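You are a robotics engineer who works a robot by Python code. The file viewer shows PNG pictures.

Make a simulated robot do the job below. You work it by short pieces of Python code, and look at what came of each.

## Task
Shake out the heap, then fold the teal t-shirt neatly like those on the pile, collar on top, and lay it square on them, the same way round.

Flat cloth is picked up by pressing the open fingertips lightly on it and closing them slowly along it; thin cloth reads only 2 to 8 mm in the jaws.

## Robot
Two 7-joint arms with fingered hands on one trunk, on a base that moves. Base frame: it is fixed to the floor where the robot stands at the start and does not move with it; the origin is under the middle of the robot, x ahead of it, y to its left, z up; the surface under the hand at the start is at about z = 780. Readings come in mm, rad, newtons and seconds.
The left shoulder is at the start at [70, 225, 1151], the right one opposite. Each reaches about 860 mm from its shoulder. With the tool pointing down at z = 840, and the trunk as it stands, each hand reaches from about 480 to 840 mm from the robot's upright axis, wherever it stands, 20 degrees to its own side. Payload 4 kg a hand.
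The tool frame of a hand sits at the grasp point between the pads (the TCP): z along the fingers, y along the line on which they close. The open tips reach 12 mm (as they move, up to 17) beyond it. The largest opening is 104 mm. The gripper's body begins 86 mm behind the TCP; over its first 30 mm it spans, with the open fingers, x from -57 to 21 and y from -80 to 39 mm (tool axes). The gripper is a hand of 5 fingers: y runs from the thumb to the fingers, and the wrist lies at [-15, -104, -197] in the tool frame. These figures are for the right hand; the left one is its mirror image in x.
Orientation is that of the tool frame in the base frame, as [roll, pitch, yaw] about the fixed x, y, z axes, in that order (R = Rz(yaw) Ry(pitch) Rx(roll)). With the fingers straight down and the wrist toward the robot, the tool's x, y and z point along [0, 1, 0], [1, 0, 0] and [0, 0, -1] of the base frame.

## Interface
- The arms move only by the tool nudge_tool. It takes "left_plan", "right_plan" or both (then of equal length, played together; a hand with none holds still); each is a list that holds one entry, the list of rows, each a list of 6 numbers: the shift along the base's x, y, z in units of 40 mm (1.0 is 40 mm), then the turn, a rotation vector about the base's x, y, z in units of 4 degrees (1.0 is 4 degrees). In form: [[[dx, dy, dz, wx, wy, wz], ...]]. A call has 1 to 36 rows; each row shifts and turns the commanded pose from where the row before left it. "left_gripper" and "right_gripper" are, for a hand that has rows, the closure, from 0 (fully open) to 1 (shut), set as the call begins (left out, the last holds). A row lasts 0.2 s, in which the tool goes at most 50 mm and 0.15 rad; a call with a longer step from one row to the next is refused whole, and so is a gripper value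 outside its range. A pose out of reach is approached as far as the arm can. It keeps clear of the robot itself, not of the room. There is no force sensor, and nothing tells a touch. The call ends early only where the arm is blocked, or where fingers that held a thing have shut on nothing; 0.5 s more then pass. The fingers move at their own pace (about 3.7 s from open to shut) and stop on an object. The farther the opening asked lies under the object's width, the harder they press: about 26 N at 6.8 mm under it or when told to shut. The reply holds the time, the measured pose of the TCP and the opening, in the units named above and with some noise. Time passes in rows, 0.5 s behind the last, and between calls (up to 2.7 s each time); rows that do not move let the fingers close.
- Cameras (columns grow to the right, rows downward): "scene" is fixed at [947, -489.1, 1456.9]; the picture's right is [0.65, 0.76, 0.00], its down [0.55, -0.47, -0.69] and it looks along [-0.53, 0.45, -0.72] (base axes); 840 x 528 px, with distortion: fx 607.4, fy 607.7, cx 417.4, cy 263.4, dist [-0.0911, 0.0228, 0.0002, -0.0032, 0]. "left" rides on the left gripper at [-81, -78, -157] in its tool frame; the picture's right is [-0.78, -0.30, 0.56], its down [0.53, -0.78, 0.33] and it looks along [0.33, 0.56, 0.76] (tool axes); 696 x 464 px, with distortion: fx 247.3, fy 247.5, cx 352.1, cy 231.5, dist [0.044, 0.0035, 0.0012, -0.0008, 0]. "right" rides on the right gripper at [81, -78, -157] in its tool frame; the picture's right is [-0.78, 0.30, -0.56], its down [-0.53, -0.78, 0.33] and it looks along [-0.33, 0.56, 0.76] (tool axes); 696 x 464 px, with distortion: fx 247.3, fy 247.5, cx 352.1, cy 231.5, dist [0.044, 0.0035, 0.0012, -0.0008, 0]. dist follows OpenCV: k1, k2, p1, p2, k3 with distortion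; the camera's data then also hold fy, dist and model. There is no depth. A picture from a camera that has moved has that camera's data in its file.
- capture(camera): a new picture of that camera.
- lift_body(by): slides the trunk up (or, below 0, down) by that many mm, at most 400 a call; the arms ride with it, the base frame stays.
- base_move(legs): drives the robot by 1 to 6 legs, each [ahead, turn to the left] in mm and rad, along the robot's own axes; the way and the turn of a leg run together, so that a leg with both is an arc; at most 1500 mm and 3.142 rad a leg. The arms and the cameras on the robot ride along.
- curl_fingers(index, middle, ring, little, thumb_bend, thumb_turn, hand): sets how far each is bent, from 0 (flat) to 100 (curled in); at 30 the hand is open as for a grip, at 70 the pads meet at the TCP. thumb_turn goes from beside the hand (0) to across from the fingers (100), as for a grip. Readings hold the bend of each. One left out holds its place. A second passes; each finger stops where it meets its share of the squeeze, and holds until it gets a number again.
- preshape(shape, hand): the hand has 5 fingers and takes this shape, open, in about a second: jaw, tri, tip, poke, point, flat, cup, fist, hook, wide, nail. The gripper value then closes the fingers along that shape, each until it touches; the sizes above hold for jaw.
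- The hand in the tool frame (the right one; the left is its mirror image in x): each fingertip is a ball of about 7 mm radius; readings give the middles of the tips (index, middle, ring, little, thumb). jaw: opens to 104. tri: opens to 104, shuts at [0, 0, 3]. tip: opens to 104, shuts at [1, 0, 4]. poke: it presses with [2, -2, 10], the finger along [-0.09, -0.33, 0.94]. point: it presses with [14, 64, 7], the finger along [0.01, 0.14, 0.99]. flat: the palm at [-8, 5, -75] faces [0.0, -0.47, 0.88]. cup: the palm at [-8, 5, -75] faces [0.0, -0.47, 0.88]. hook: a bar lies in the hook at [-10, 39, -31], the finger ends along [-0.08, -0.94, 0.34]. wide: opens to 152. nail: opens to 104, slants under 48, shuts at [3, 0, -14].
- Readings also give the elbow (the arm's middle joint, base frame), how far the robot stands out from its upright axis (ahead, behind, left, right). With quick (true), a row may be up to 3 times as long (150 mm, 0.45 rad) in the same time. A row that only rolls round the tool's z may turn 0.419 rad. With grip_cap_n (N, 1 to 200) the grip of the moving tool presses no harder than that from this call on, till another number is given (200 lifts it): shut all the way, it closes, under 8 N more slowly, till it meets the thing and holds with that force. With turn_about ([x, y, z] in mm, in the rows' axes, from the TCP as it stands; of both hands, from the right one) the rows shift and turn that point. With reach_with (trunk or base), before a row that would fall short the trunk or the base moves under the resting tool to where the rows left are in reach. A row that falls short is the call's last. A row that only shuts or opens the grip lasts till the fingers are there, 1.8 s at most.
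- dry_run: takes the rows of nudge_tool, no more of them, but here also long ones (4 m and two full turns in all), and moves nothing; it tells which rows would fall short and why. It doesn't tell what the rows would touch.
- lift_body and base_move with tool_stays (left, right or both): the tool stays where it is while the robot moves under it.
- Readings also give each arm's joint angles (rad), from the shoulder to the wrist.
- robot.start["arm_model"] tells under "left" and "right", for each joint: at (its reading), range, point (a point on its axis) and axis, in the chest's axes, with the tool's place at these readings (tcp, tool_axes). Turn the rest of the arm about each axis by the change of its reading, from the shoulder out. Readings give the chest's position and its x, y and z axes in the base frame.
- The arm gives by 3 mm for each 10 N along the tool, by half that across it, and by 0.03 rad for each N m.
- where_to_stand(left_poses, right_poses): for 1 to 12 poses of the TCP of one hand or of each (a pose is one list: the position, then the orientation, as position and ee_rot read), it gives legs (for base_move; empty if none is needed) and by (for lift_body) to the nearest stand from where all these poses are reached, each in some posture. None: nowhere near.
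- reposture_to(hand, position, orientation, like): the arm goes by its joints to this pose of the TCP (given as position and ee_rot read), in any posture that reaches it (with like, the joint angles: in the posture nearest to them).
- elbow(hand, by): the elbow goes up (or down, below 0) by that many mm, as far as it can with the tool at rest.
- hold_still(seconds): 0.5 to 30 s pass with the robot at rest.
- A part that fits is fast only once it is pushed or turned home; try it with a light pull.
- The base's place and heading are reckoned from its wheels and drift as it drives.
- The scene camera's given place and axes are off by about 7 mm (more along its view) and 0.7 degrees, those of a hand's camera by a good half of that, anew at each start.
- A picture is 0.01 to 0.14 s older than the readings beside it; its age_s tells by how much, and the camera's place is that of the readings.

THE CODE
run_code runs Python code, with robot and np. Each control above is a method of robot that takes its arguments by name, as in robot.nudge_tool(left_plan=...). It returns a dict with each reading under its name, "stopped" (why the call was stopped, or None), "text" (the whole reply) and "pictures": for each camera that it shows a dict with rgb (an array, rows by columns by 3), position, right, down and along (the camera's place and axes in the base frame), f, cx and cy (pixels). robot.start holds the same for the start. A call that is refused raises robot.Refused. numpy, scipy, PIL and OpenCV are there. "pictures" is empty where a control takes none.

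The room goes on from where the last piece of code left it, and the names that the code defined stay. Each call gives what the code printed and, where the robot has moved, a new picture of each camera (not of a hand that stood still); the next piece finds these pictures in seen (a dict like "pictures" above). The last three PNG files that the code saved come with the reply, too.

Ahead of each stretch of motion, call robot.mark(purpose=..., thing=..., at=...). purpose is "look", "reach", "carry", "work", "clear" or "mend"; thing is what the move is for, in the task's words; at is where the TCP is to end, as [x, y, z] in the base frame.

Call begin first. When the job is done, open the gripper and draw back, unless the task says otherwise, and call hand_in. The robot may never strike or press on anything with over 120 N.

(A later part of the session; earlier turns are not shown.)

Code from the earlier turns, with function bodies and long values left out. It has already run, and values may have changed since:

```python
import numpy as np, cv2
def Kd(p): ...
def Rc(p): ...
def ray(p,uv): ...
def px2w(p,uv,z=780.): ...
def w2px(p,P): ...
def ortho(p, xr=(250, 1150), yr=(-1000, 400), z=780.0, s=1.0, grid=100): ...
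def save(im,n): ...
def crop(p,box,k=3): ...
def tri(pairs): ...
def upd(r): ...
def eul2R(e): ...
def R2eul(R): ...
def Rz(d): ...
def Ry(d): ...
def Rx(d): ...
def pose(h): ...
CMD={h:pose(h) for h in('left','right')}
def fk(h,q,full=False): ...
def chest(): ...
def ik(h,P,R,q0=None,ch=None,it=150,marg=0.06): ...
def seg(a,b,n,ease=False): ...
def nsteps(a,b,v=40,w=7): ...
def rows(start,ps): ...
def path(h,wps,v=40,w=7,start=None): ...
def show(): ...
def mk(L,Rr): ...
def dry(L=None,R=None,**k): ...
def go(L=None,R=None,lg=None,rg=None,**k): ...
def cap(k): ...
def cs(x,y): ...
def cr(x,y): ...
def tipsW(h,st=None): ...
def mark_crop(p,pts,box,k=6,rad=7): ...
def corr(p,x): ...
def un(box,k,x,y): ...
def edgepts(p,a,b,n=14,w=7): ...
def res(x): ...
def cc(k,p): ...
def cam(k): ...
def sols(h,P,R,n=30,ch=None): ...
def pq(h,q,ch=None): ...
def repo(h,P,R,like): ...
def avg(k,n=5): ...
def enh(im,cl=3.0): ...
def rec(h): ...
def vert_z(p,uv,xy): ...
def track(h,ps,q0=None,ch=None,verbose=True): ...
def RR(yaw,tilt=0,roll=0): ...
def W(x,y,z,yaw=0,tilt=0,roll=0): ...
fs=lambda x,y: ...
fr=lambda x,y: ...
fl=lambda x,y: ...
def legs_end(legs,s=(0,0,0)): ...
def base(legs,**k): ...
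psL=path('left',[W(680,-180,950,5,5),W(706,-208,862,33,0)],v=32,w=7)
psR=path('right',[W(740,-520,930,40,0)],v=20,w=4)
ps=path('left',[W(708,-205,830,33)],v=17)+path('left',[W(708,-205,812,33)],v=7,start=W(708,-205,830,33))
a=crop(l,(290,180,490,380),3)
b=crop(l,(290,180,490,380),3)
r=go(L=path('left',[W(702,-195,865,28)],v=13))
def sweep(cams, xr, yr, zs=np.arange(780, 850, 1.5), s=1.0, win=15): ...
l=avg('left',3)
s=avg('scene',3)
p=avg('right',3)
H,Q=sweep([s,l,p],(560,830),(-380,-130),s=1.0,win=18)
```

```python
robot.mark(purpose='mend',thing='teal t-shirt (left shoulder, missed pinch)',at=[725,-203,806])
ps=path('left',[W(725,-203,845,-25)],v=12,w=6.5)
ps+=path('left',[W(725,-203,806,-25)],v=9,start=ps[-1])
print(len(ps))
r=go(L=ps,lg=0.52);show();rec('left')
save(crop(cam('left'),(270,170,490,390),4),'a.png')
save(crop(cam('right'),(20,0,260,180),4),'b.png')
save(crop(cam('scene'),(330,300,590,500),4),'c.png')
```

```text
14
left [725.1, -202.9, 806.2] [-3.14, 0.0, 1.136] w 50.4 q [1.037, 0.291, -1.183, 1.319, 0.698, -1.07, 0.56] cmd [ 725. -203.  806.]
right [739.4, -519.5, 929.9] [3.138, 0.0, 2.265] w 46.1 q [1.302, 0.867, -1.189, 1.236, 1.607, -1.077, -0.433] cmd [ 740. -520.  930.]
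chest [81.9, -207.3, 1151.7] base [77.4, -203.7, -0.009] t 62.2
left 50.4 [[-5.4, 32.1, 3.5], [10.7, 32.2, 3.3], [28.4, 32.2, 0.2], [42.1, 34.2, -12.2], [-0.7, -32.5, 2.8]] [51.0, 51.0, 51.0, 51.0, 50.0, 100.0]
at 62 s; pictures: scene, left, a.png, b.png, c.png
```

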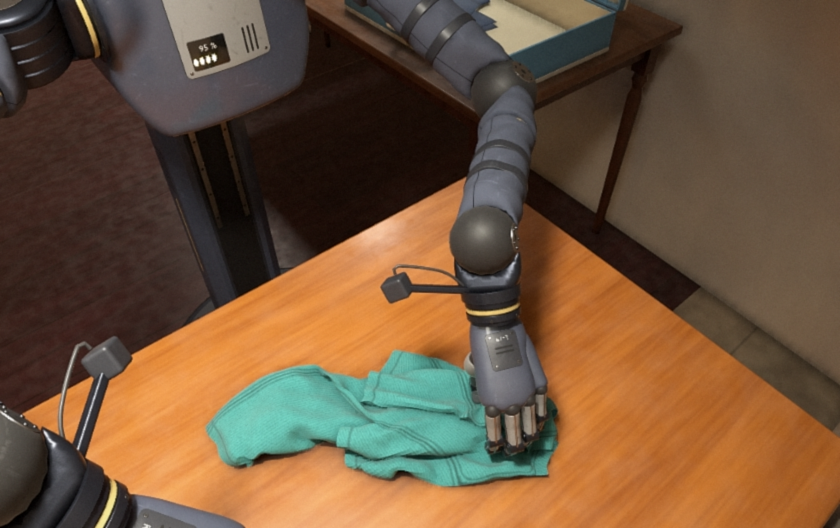

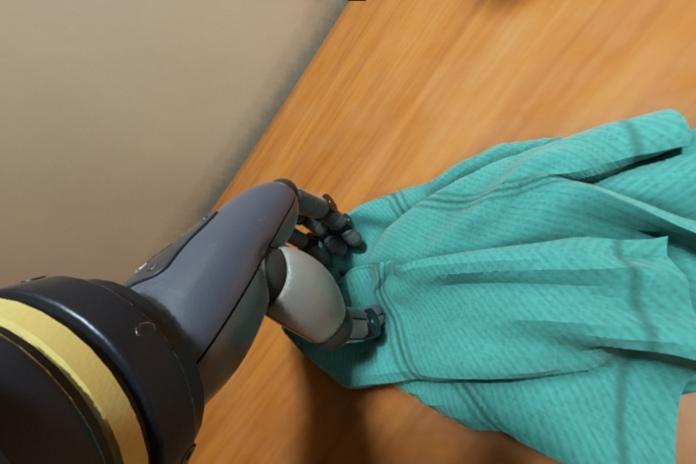

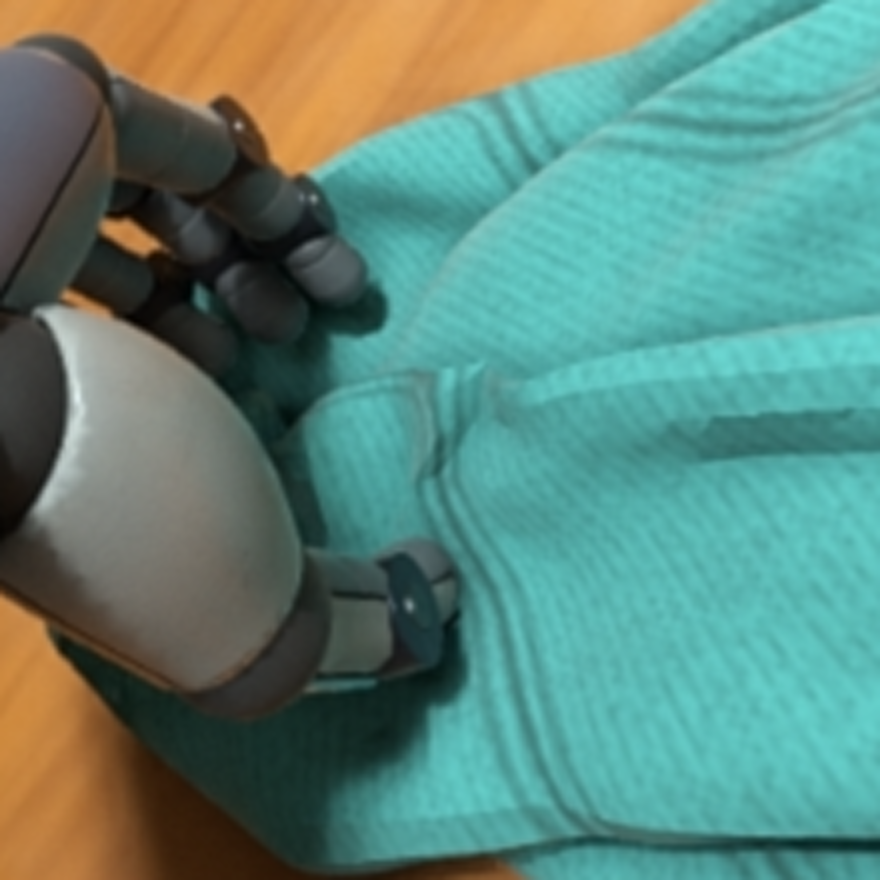

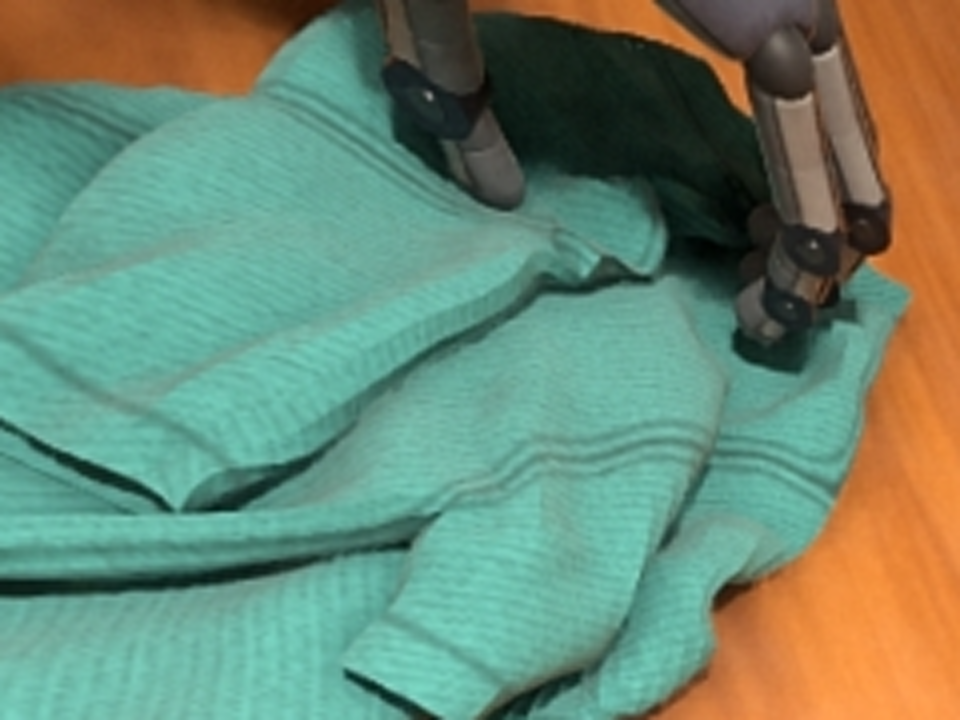

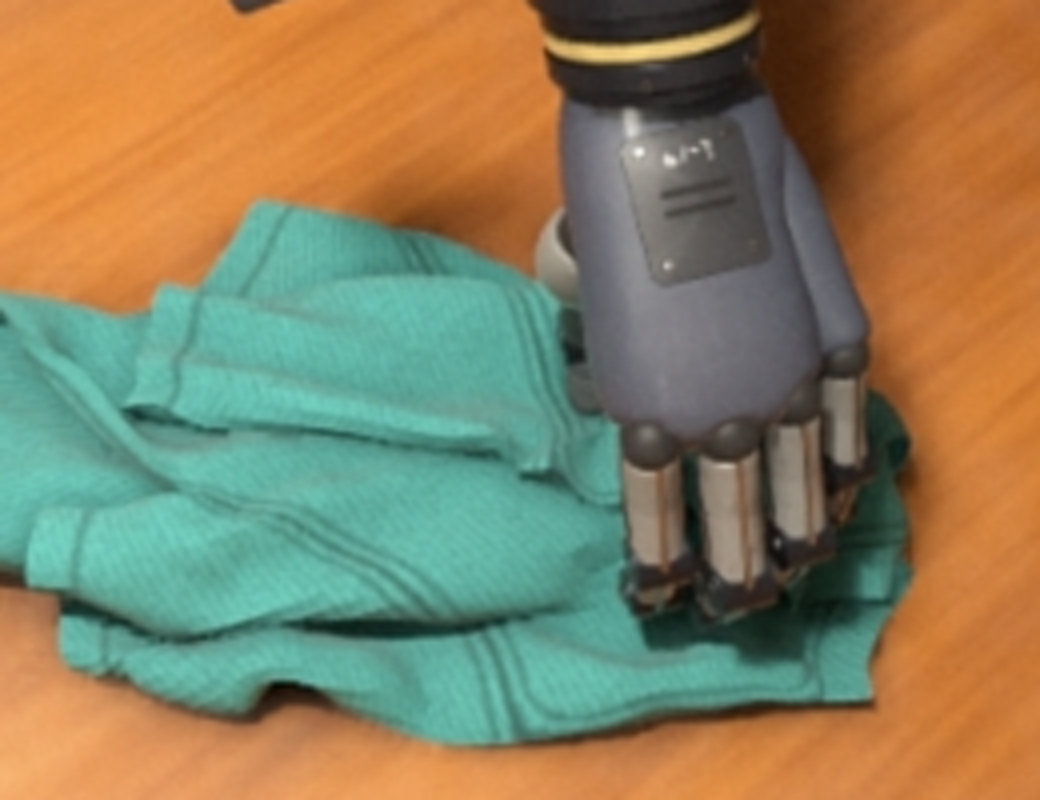

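```python
ps=seg(CMD['left'],W(724,-203,803,-25),2);ps+=seg(ps[-1],W(720,-201,804,-25),6);ps+=[ps[-1]]*3
r=go(L=ps,lg=1.0);rec('left');l=cam('left');a=crop(l,(290,180,490,380),3)
b=crop(cam('right'),(40,0,240,200),3)
robot.mark(purpose='work',thing='teal t-shirt (lift the left shoulder)',at=[712,-185,862])
r=go(L=path('left',[W(712,-185,862,-32)],v=13));show();rec('left')
save(np.hstack([a,b]),'a.png')
save(crop(cam('right'),(20,0,260,180),4),'b.png')
save(crop(cam('scene'),(330,300,590,500),4),'c.png')
```

```text
left 0.0 [[-4.9, 2.3, 3.9], [11.2, 3.6, 4.0], [27.8, 0.2, 0.7], [43.3, 1.4, -11.9], [0.3, -13.3, 3.5]] [70.0, 71.0, 71.0, 72.0, 70.0, 100.0]
left [712.0, -185.4, 862.4] [3.138, -0.002, 1.011] w 0.0 q [1.093, 0.386, -1.134, 1.461, 0.845, -1.143, 0.421] cmd [ 712. -185.  862.]
right [739.4, -519.4, 929.8] [3.138, 0.0, 2.265] w 46.1 q [1.302, 0.867, -1.189, 1.236, 1.607, -1.077, -0.433] cmd [ 740. -520.  930.]
chest [82.0, -207.3, 1151.7] base [77.4, -203.7, -0.009] t 66.6
left 0.0 [[-6.5, 2.4, 5.0], [11.2, 3.6, 4.0], [27.6, -2.1, 1.3], [43.3, 1.4, -11.9], [0.0, -11.4, 3.7]] [69.0, 71.0, 72.0, 72.0, 70.0, 100.0]
at 68 s; pictures: scene, left, a.png, b.png, c.png
```

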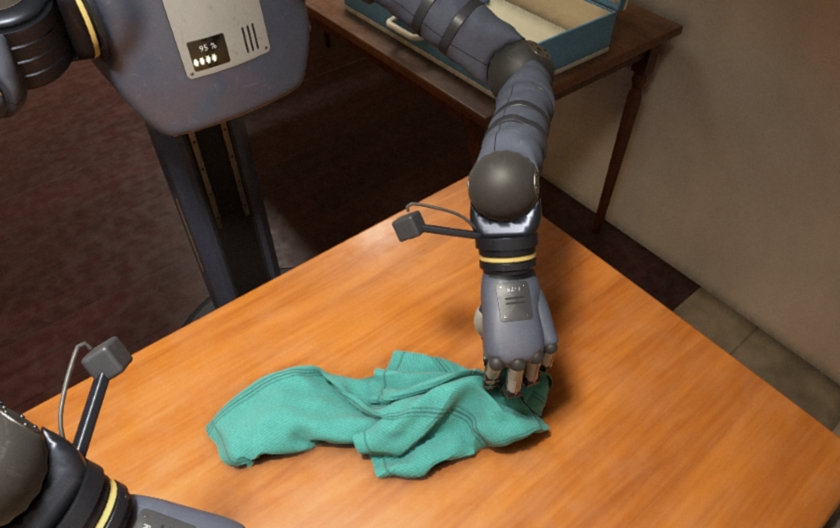

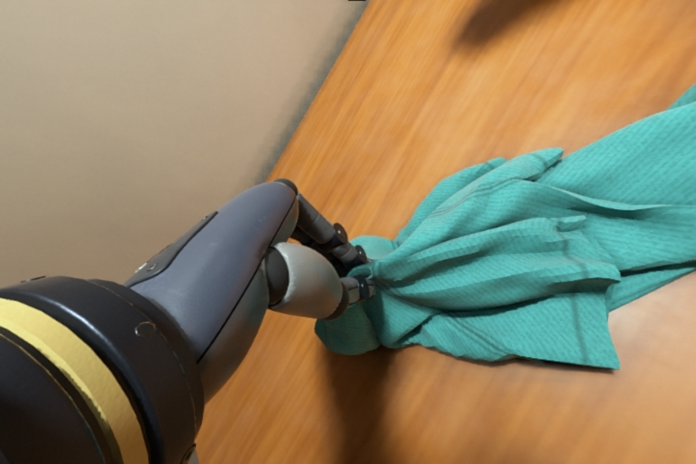

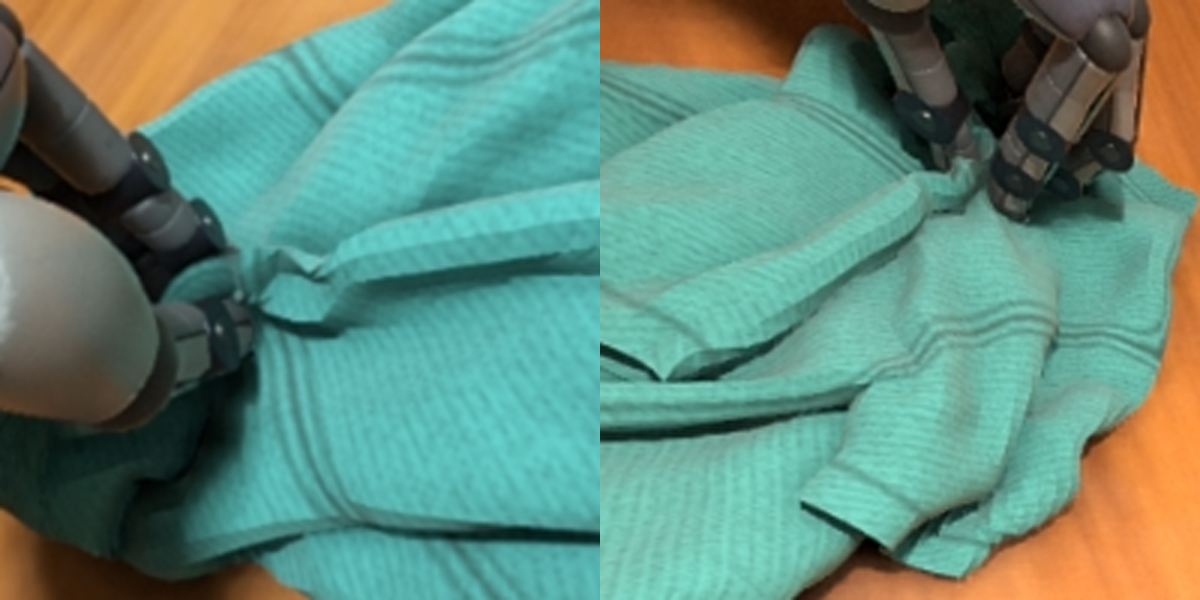

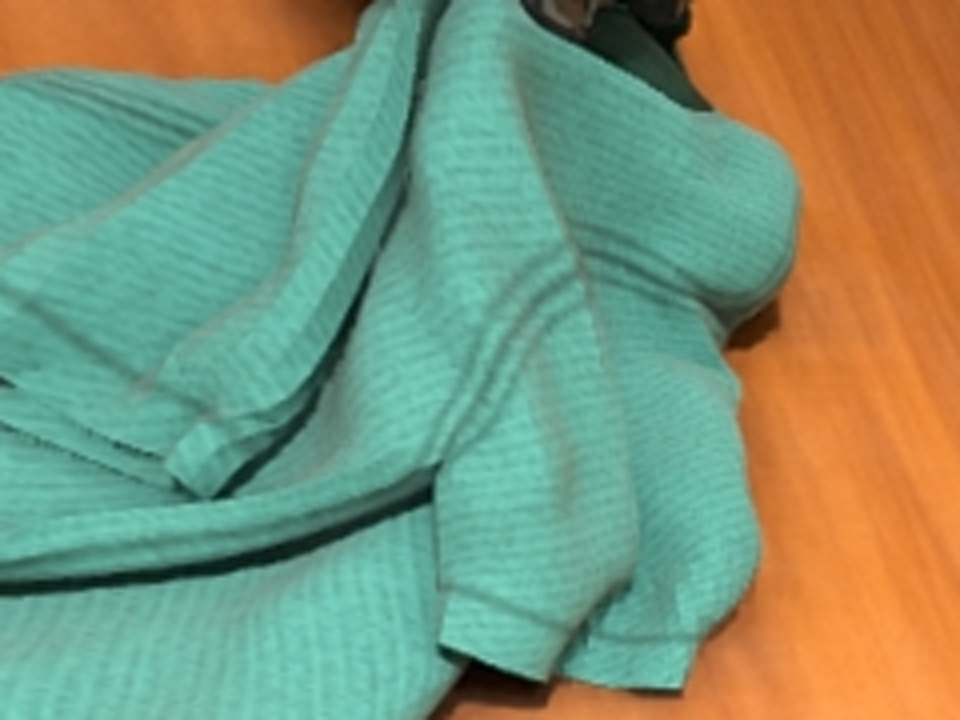

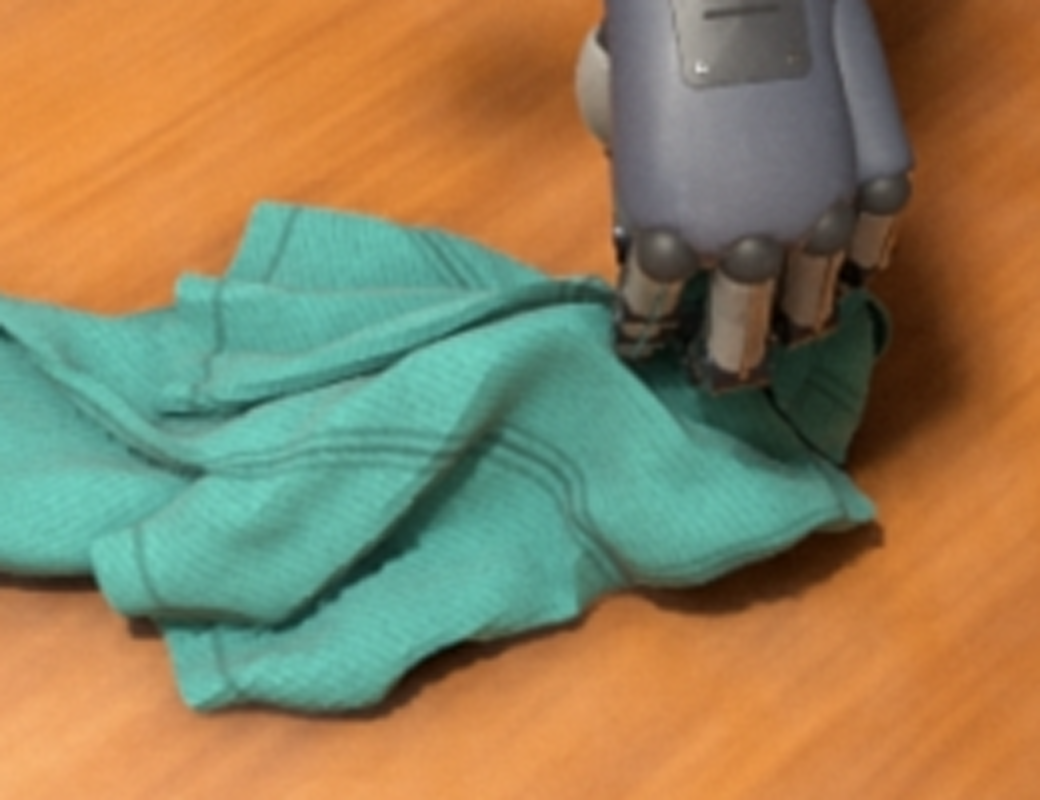

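```python
robot.mark(purpose='mend',thing='teal t-shirt (let go of the extra layer)',at=[640,-190,900])
r=go(L=path('left',[W(716,-192,822,-28)],v=14))
ps=[CMD['left']]*4+path('left',[W(714,-188,868,-30)],v=12)
ps+=path('left',[W(640,-170,910,-45)],v=25,start=ps[-1])
r=go(L=ps,lg=0.5);show();rec('left')
l=avg('left',3);s=avg('scene',3);p=avg('right',3)
save(np.hstack([enh(ortho(q,xr=(520,830),yr=(-390,-110),z=805,s=1.9,grid=50),1.5) for q in(s,l,p)]),'a.png')
```

```text
left [639.4, -170.1, 910.9] [-3.138, -0.003, 0.78] w 51.8 q [1.105, 0.546, -1.091, 1.768, 1.026, -1.236, 0.3] cmd [ 640. -170.  910.]
right [739.3, -519.3, 929.8] [3.138, 0.0, 2.265] w 46.1 q [1.302, 0.867, -1.189, 1.236, 1.607, -1.077, -0.433] cmd [ 740. -520.  930.]
chest [81.9, -207.2, 1151.9] base [77.4, -203.7, -0.009] t 72.6
left 51.8 [[-5.6, 33.3, 4.0], [10.8, 32.8, 3.9], [27.7, 33.3, -0.2], [42.3, 36.1, -12.2], [0.7, -34.4, 2.4]] [50.0, 50.0, 50.0, 50.0, 50.0, 100.0]
at 73 s; pictures: scene, left, a.png
```

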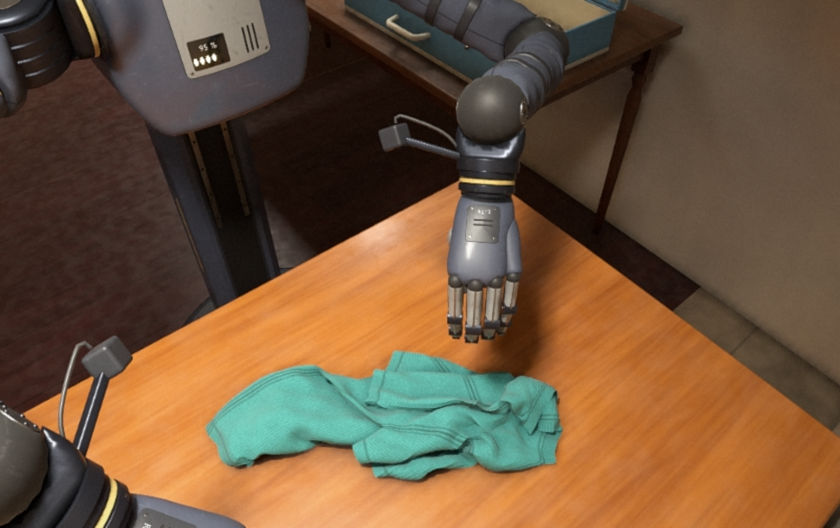

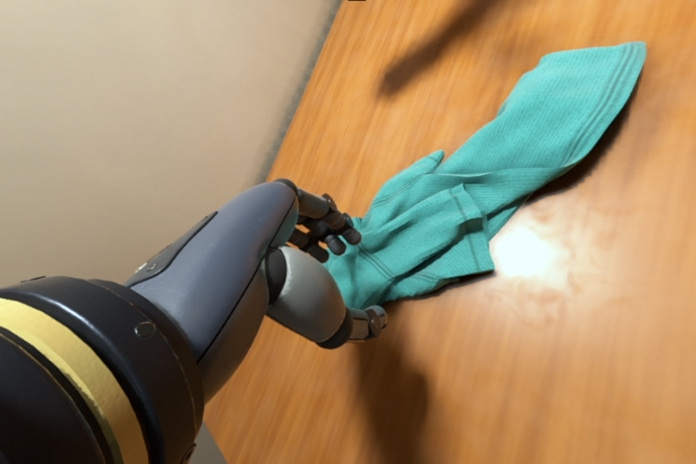

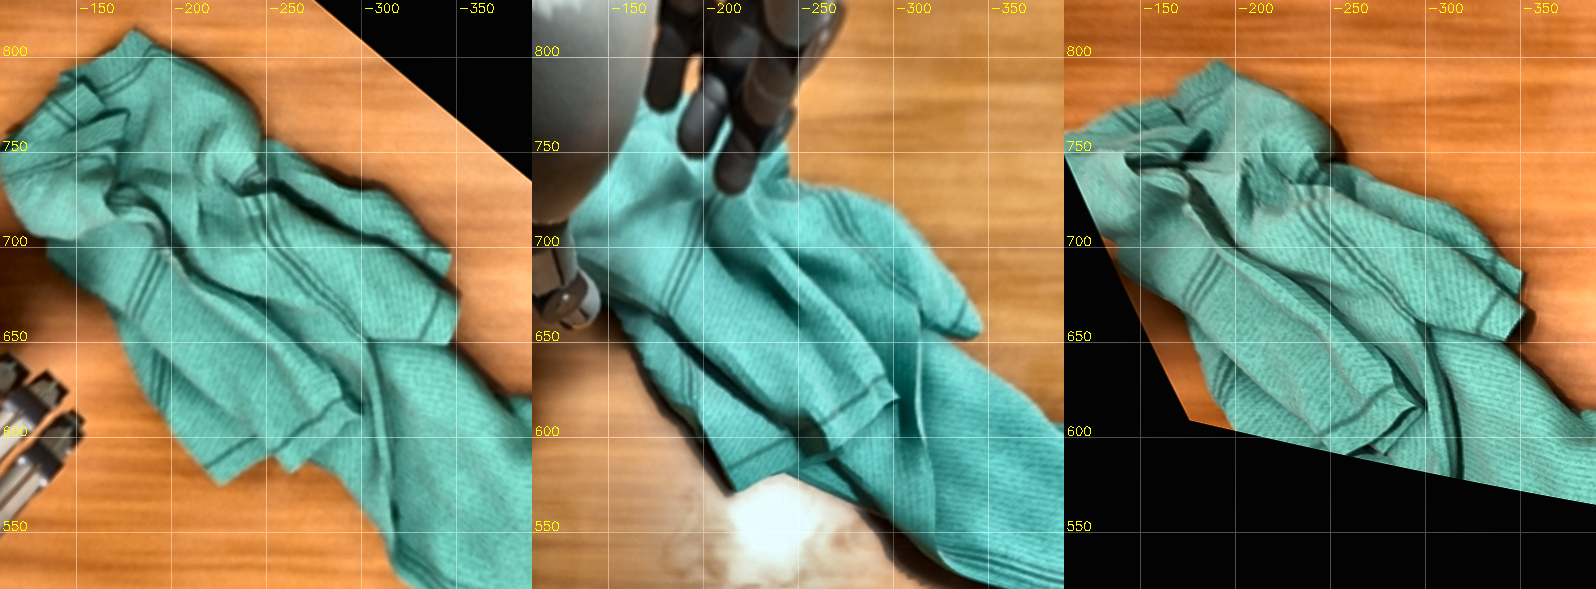

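```python
def hmap(cams,xr,yr,step=10,win=14,zs=np.arange(779,845,1.5),th=0.45):
    H,Q=sweep(cams,(xr[0]-20,xr[1]+20),(yr[0]-20,yr[1]+20),zs=zs,win=win)
    ys=list(range(yr[1],yr[0]-1,-step))
    print('   ',' '.join(f'{y:4d}' for y in ys))
    for x in range(xr[1],xr[0]-1,-step):
        print(x,' '.join(f'{H[xr[1]+20-x,yr[1]+20-y]-780:4.0f}' if Q[xr[1]+20-x,yr[1]+20-y]>th else '   .' for y in ys))
    return H,Q
H,Q=hmap([s,l,p],(570,770),(-360,-170))
save(enh(crop(l,(350,140,520,310),6),1.5),'a.png')
save(enh(crop(p,(0,0,260,200),5),1.5),'b.png')
save(enh(crop(s,(330,335,570,490),5),1.5),'c.png')
```

```text
-170 -180 -190 -200 -210 -220 -230 -240 -250 -260 -270 -280 -290 -300 -310 -320 -330 -340 -350 -360
770    .    .    .    .    .    .    5   26    2   10   40    2    2    2    .    .    .    2    .    .
760    .    .    .    .    .    .    .    .   50    .   14    2    4    2    2    0   -1    2    .    .
750    .    .    .   42   17    .    .   29    .   11   16   18    .    .    .    .    .    .    .    .
740    .    .   36    .    .    .    .   30    .   12   17   20   22   22    .    .    .    .    .    .
730   53   56   34   35    .    .    .   34    .    .   22   20   22   20   17   16    .    4    2    .
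720    .   54   47   47   47    .    .    .   20   24   23   22   20   18   16   16   16   20    2    4
710   22   30    .   34   48   46   47   44   46   44   42   40   40   38   16   14   16   20    .    4
700   24   29   30   29   29   30   30   47   46   44   42   41   40   35   30   14   14   12   14    .
690   29   29   28   28   56   64   64   47   44   44   44   64   41   42   29   28   26   12    .    4
680   26   29   29   29    .    .   48   46   42   44   44   42   41   42   44   26   26   24    .    4
670   26   29   30   30   50    .   42   42   42   41   40   40   40   41   41   46   28   22   22    6
660    .    .    .   29   34   52   41   41   22   41   40   40   41   40   38   32   30   28    .   23
650   16    0    .   28   29   34   53   16   20   41   40   38   17   40   38   30   30    .    .    .
640   16   -1   -1   28   29   30   35   36   16   35   40   38   35   40   60   30   29   59   22   23
630    .   -1   -1   29   29   29   32   36   40   35   38   38   35   35   34   30   30   22   23   24
620    .   -1   -1   26   29   29   56   50   38   41   38    .   34   34   32   30   32   32   26   26
610    .    .   -1   26   26   30   58    .   58   40    .    .    .    .   30    .   28   30   34   29
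600    .    .    .   24    .   62    .    .    .    .   38    .    .    .   60    .   28   30   32   36
590    .    .    .   24    .    .   64    .   46   38    .   23   20    .    .   29    .    .   35    8
580    .    .    .    .    .    .    .    .   44    .    .   22   52    .    .    .    .    .   35   35
570    .    .    .    .    .    .    .    .    .    .    .   22    .    .    .    .    .    .    .   54
at 73 s; pictures: a.png, b.png, c.png
```

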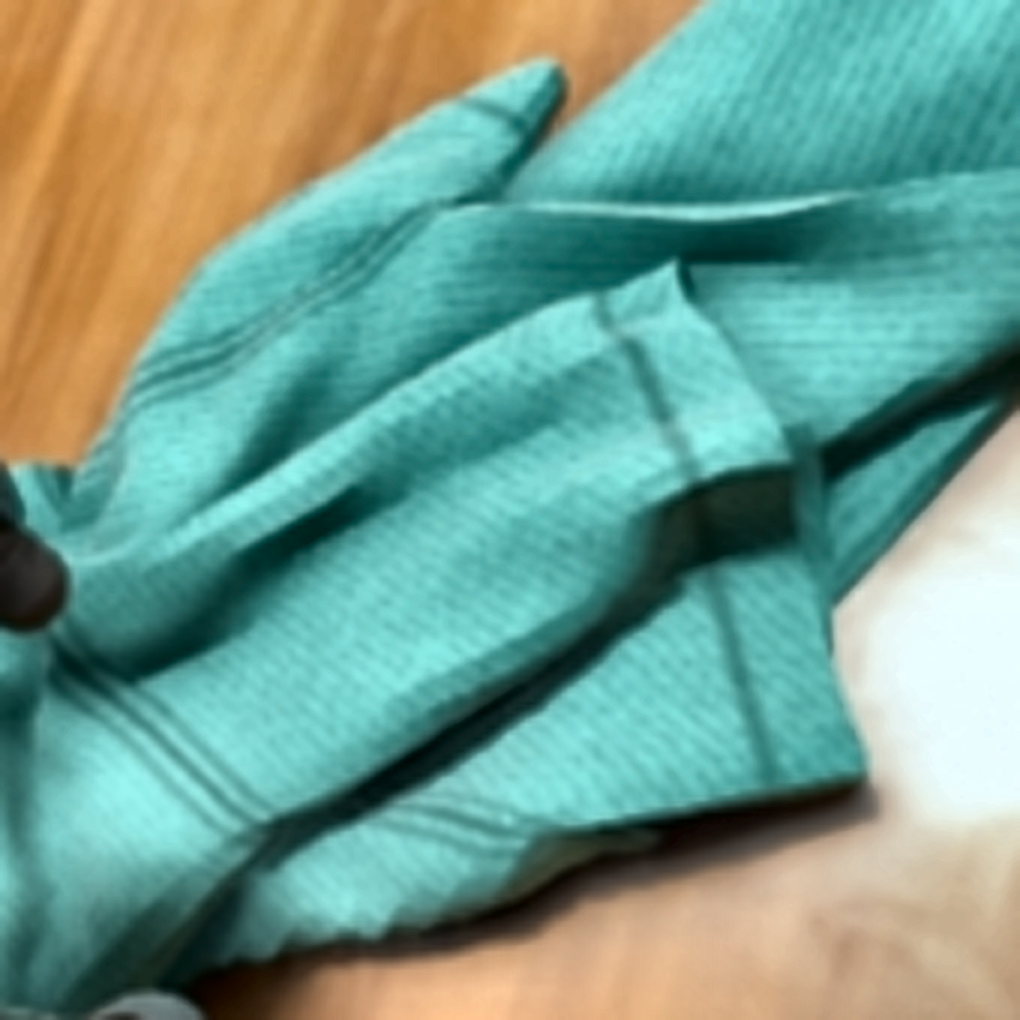

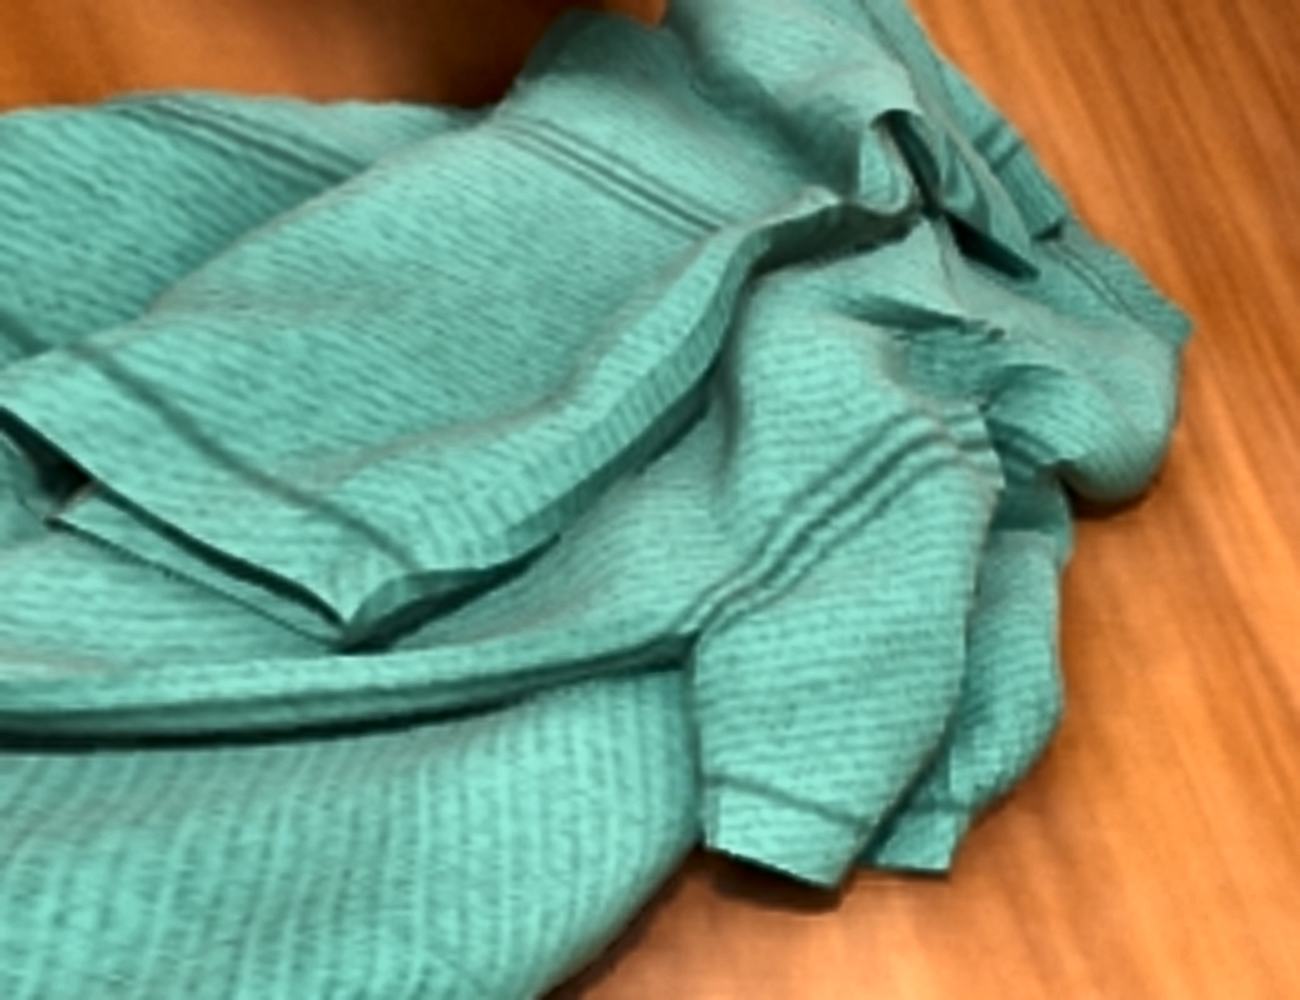

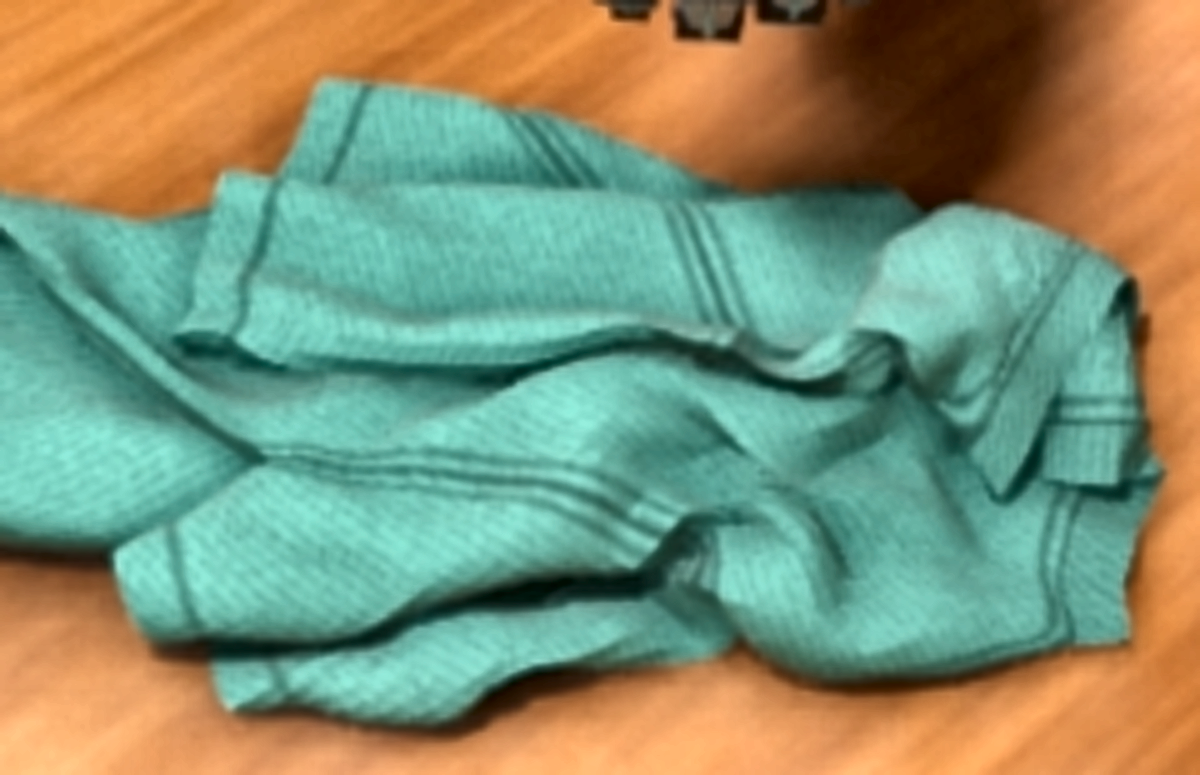

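```python
rowsim=[]
for z in(815,825):
    rowsim.append(np.hstack([enh(ortho(q,xr=(580,720),yr=(-320,-180),z=z,s=3.6,grid=20),1.2) for q in(s,l,p)]))
save(np.vstack(rowsim),'a.png')
```

```text
at 73 s; pictures: a.png
```

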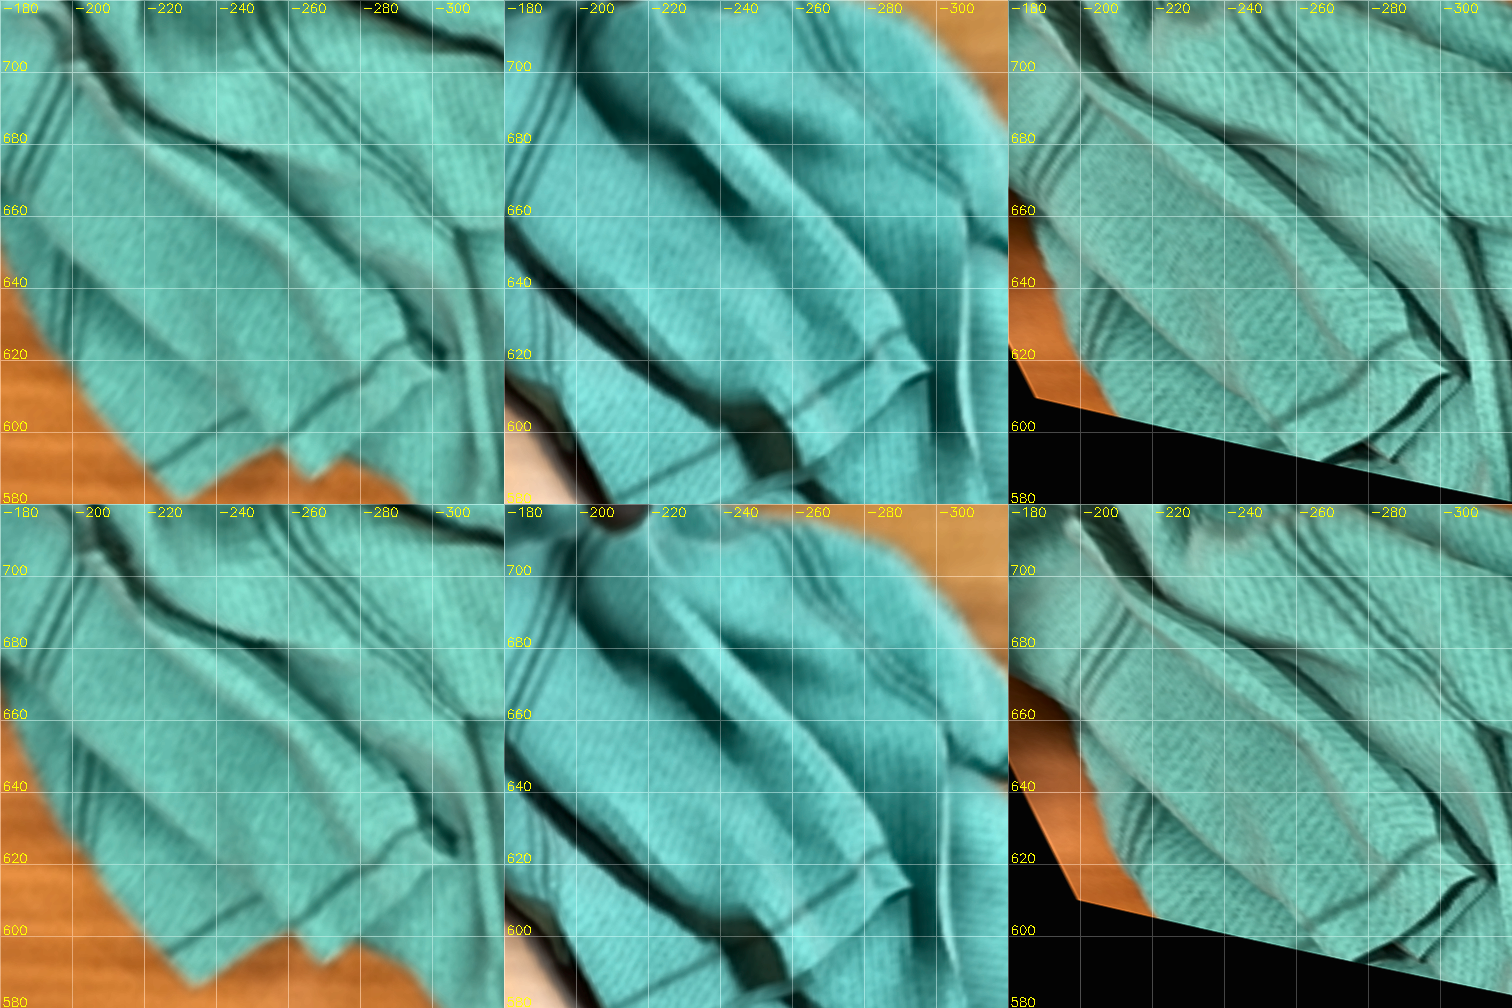

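```python
robot.mark(purpose='reach',thing='teal t-shirt (left sleeve edge)',at=[640,-265,816])
ps=path('left',[W(640,-262,858,-45,0,0)],v=25)
ps+=path('left',[W(640,-265,816,-45)],v=10,start=ps[-1])
r=go(L=ps,lg=0.66);rec('left');a=crop(cam('left'),(290,180,490,380),3);a2=crop(cam('right'),(0,0,200,200),3)
r=go(L=[CMD['left']]*8,lg=1.0);rec('left');b=crop(cam('left'),(290,180,490,380),3);b2=crop(cam('right'),(0,0,200,200),3)
robot.mark(purpose='work',thing='teal t-shirt (open the left sleeve)',at=[635,-40,830])
r=go(L=path('left',[W(636,-245,872,-50)],v=15));show();rec('left')
save(np.vstack([np.hstack([a,b]),np.hstack([a2,b2])]),'a.png')
save(crop(cam('right'),(0,0,260,200),4),'b.png')
```

```text
left 37.2 [[-6.3, 25.2, 3.2], [10.1, 24.3, 3.8], [27.7, 25.3, -0.1], [42.5, 27.0, -11.8], [0.1, -25.6, 3.2]] [57.0, 57.0, 56.0, 56.0, 55.0, 100.0]
left 0.0 [[-6.3, 4.3, 4.2], [10.3, 0.3, 3.7], [27.9, 0.0, -0.1], [42.1, 0.6, -11.9], [-0.7, -6.9, 3.2]] [70.0, 71.0, 72.0, 72.0, 70.0, 100.0]
left [634.8, -245.0, 872.6] [-3.136, 0.005, 0.7] w 0.0 q [1.098, 0.367, -1.189, 1.637, 0.962, -1.162, 0.297] cmd [ 636. -245.  872.]
right [739.2, -519.3, 929.9] [3.138, 0.0, 2.265] w 46.1 q [1.304, 0.867, -1.189, 1.236, 1.607, -1.079, -0.433] cmd [ 740. -520.  930.]
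chest [81.8, -207.1, 1150.8] base [77.4, -203.7, -0.009] t 79.9
left 0.0 [[-6.3, 4.3, 4.2], [9.8, 1.2, 4.3], [27.9, 0.0, -0.1], [42.1, 0.6, -11.9], [-0.8, -6.0, 3.1]] [70.0, 71.0, 72.0, 72.0, 70.0, 100.0]
at 81 s; pictures: scene, left, a.png, b.png
```

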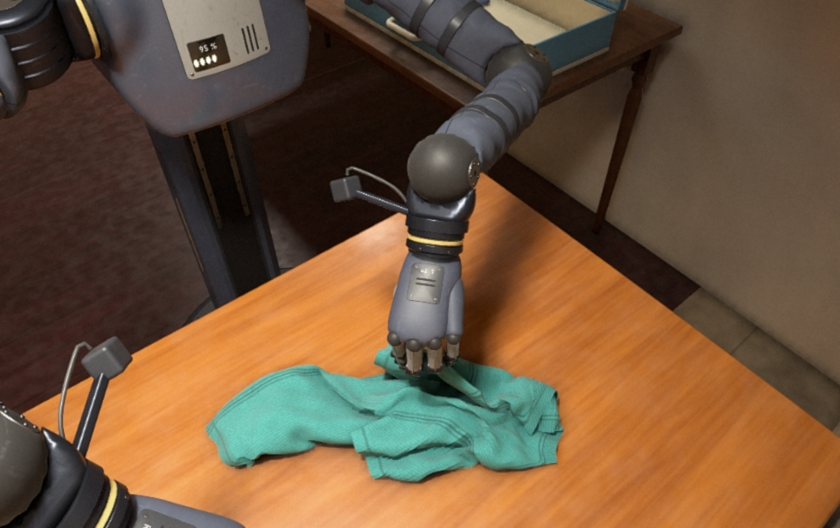

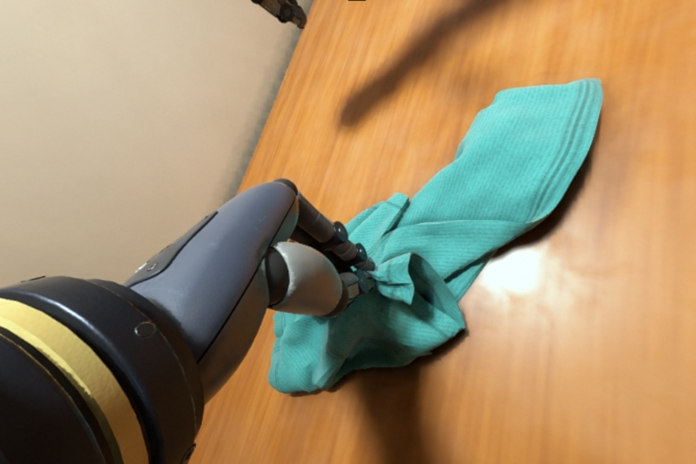

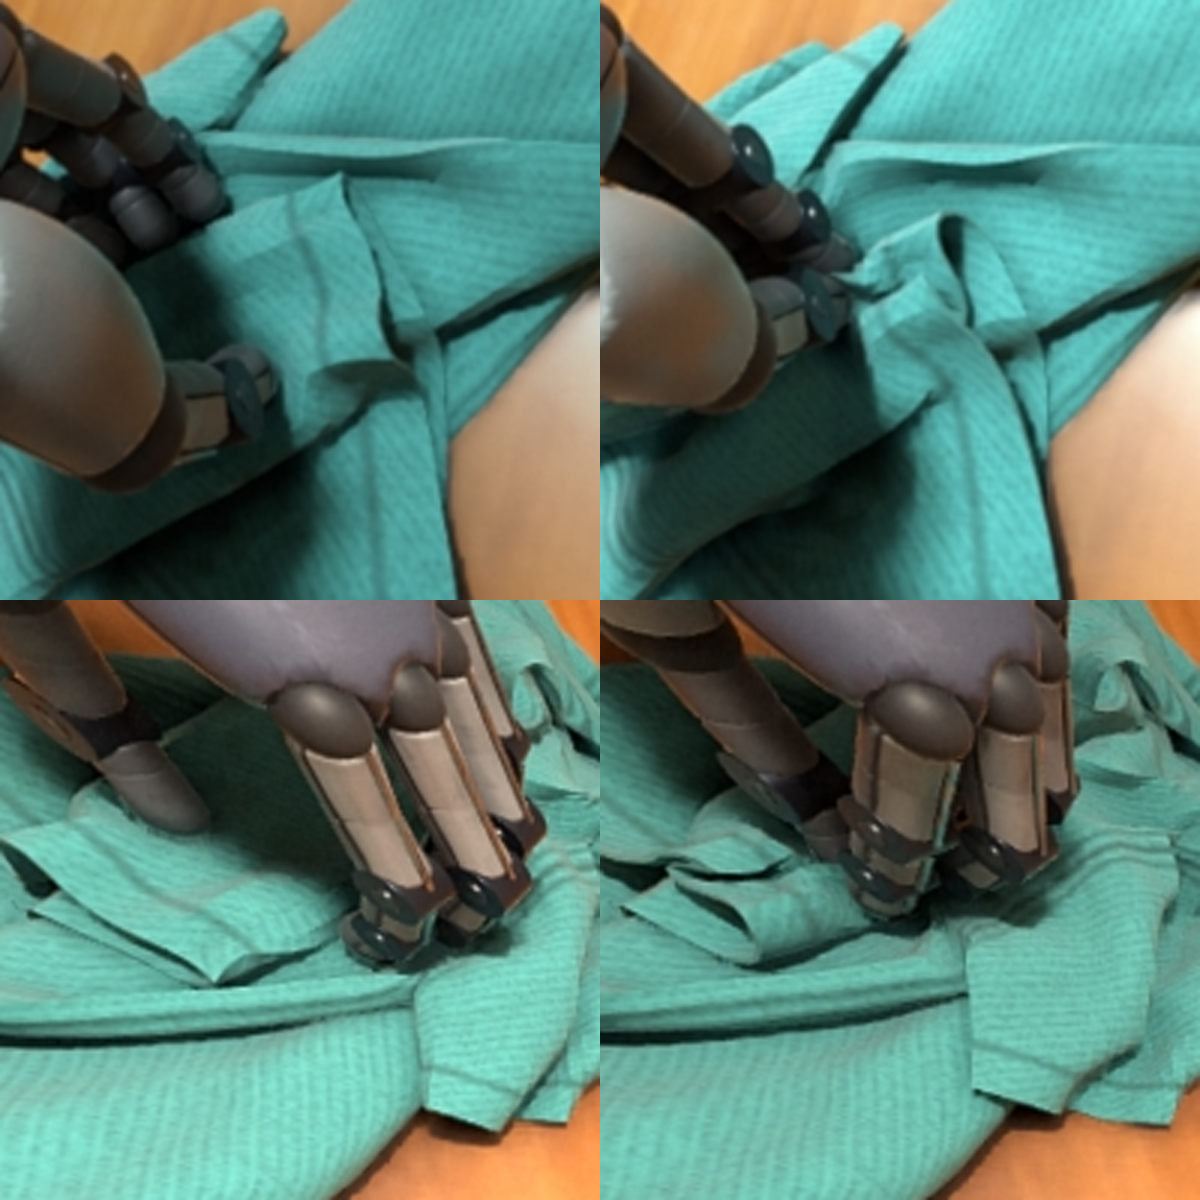

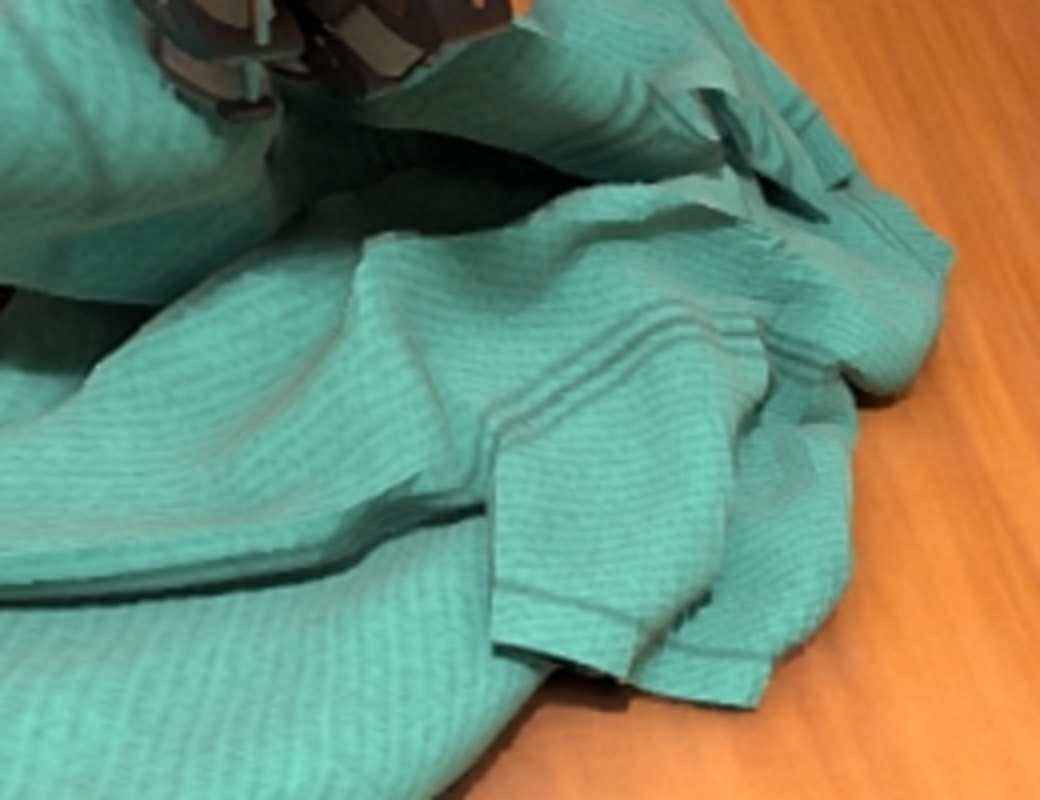

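```python
psL=path('left',[W(632,-180,915,-62),W(640,-110,915,-75),W(660,-40,880,-88),W(680,10,835,-95),W(684,25,812,-98)],v=24,w=6)
psR=[CMD['right']]*6+path('right',[W(735,-390,900,50)],v=18,w=4)
t_=track('left',psL)
r=robot.dry_run(**mk(psL,psR));print(r['text'])
if 'every row is in reach' in r['text']:
    r=go(L=psL,R=psR);show();rec('left')
    l=avg('left',3);s=avg('scene',3);p=avg('right',3)
    save(np.hstack([enh(ortho(q,xr=(500,850),yr=(-400,80),z=800,s=1.6,grid=50),1.2) for q in(s,p)]),'a.png')
    save(enh(crop(s,(330,250,680,500),4),1.2),'b.png')
```

```text
15 [684.  25. 812.] 0 0 [ 1.1   0.61 -1.06  0.95  1.78 -1.46 -1.5 ] marg 0.55 j 6 elbow [ 406.  193. 1032.]
every row is in reach
left fingertips at the last pose, as now bent (base frame): [[676.0, 22.0, 809.0], [693.0, 23.0, 809.0], [711.0, 21.0, 813.0], [725.0, 18.0, 825.0], [683.0, 31.0, 810.0]]
right fingertips at the last pose, as now bent (base frame): [[750.0, -362.0, 896.0], [763.0, -373.0, 896.0], [775.0, -383.0, 900.0], [789.0, -391.0, 912.0], [715.0, -414.0, 897.0]]
left [684.0, 24.7, 812.2] [-3.138, 0.0, -0.14] w 0.0 q [1.072, 0.6, -0.998, 0.958, 1.724, -1.482, -1.492] cmd [684.  25. 812.]
right [734.8, -390.3, 899.1] [-3.142, 0.0, 2.444] w 46.1 q [1.26, 0.675, -1.215, 1.297, 1.515, -1.042, -0.367] cmd [ 735. -390.  900.]
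chest [82.2, -206.9, 1151.8] base [77.4, -203.7, -0.009] t 84.2
left 0.0 [[-6.3, 4.3, 4.2], [9.7, 1.1, 5.1], [27.9, 0.0, -0.1], [42.1, 0.6, -11.9], [-0.8, -6.0, 3.1]] [69.0, 71.0, 72.0, 72.0, 70.0, 100.0]
at 84 s; pictures: scene, right, left, a.png, b.png
```

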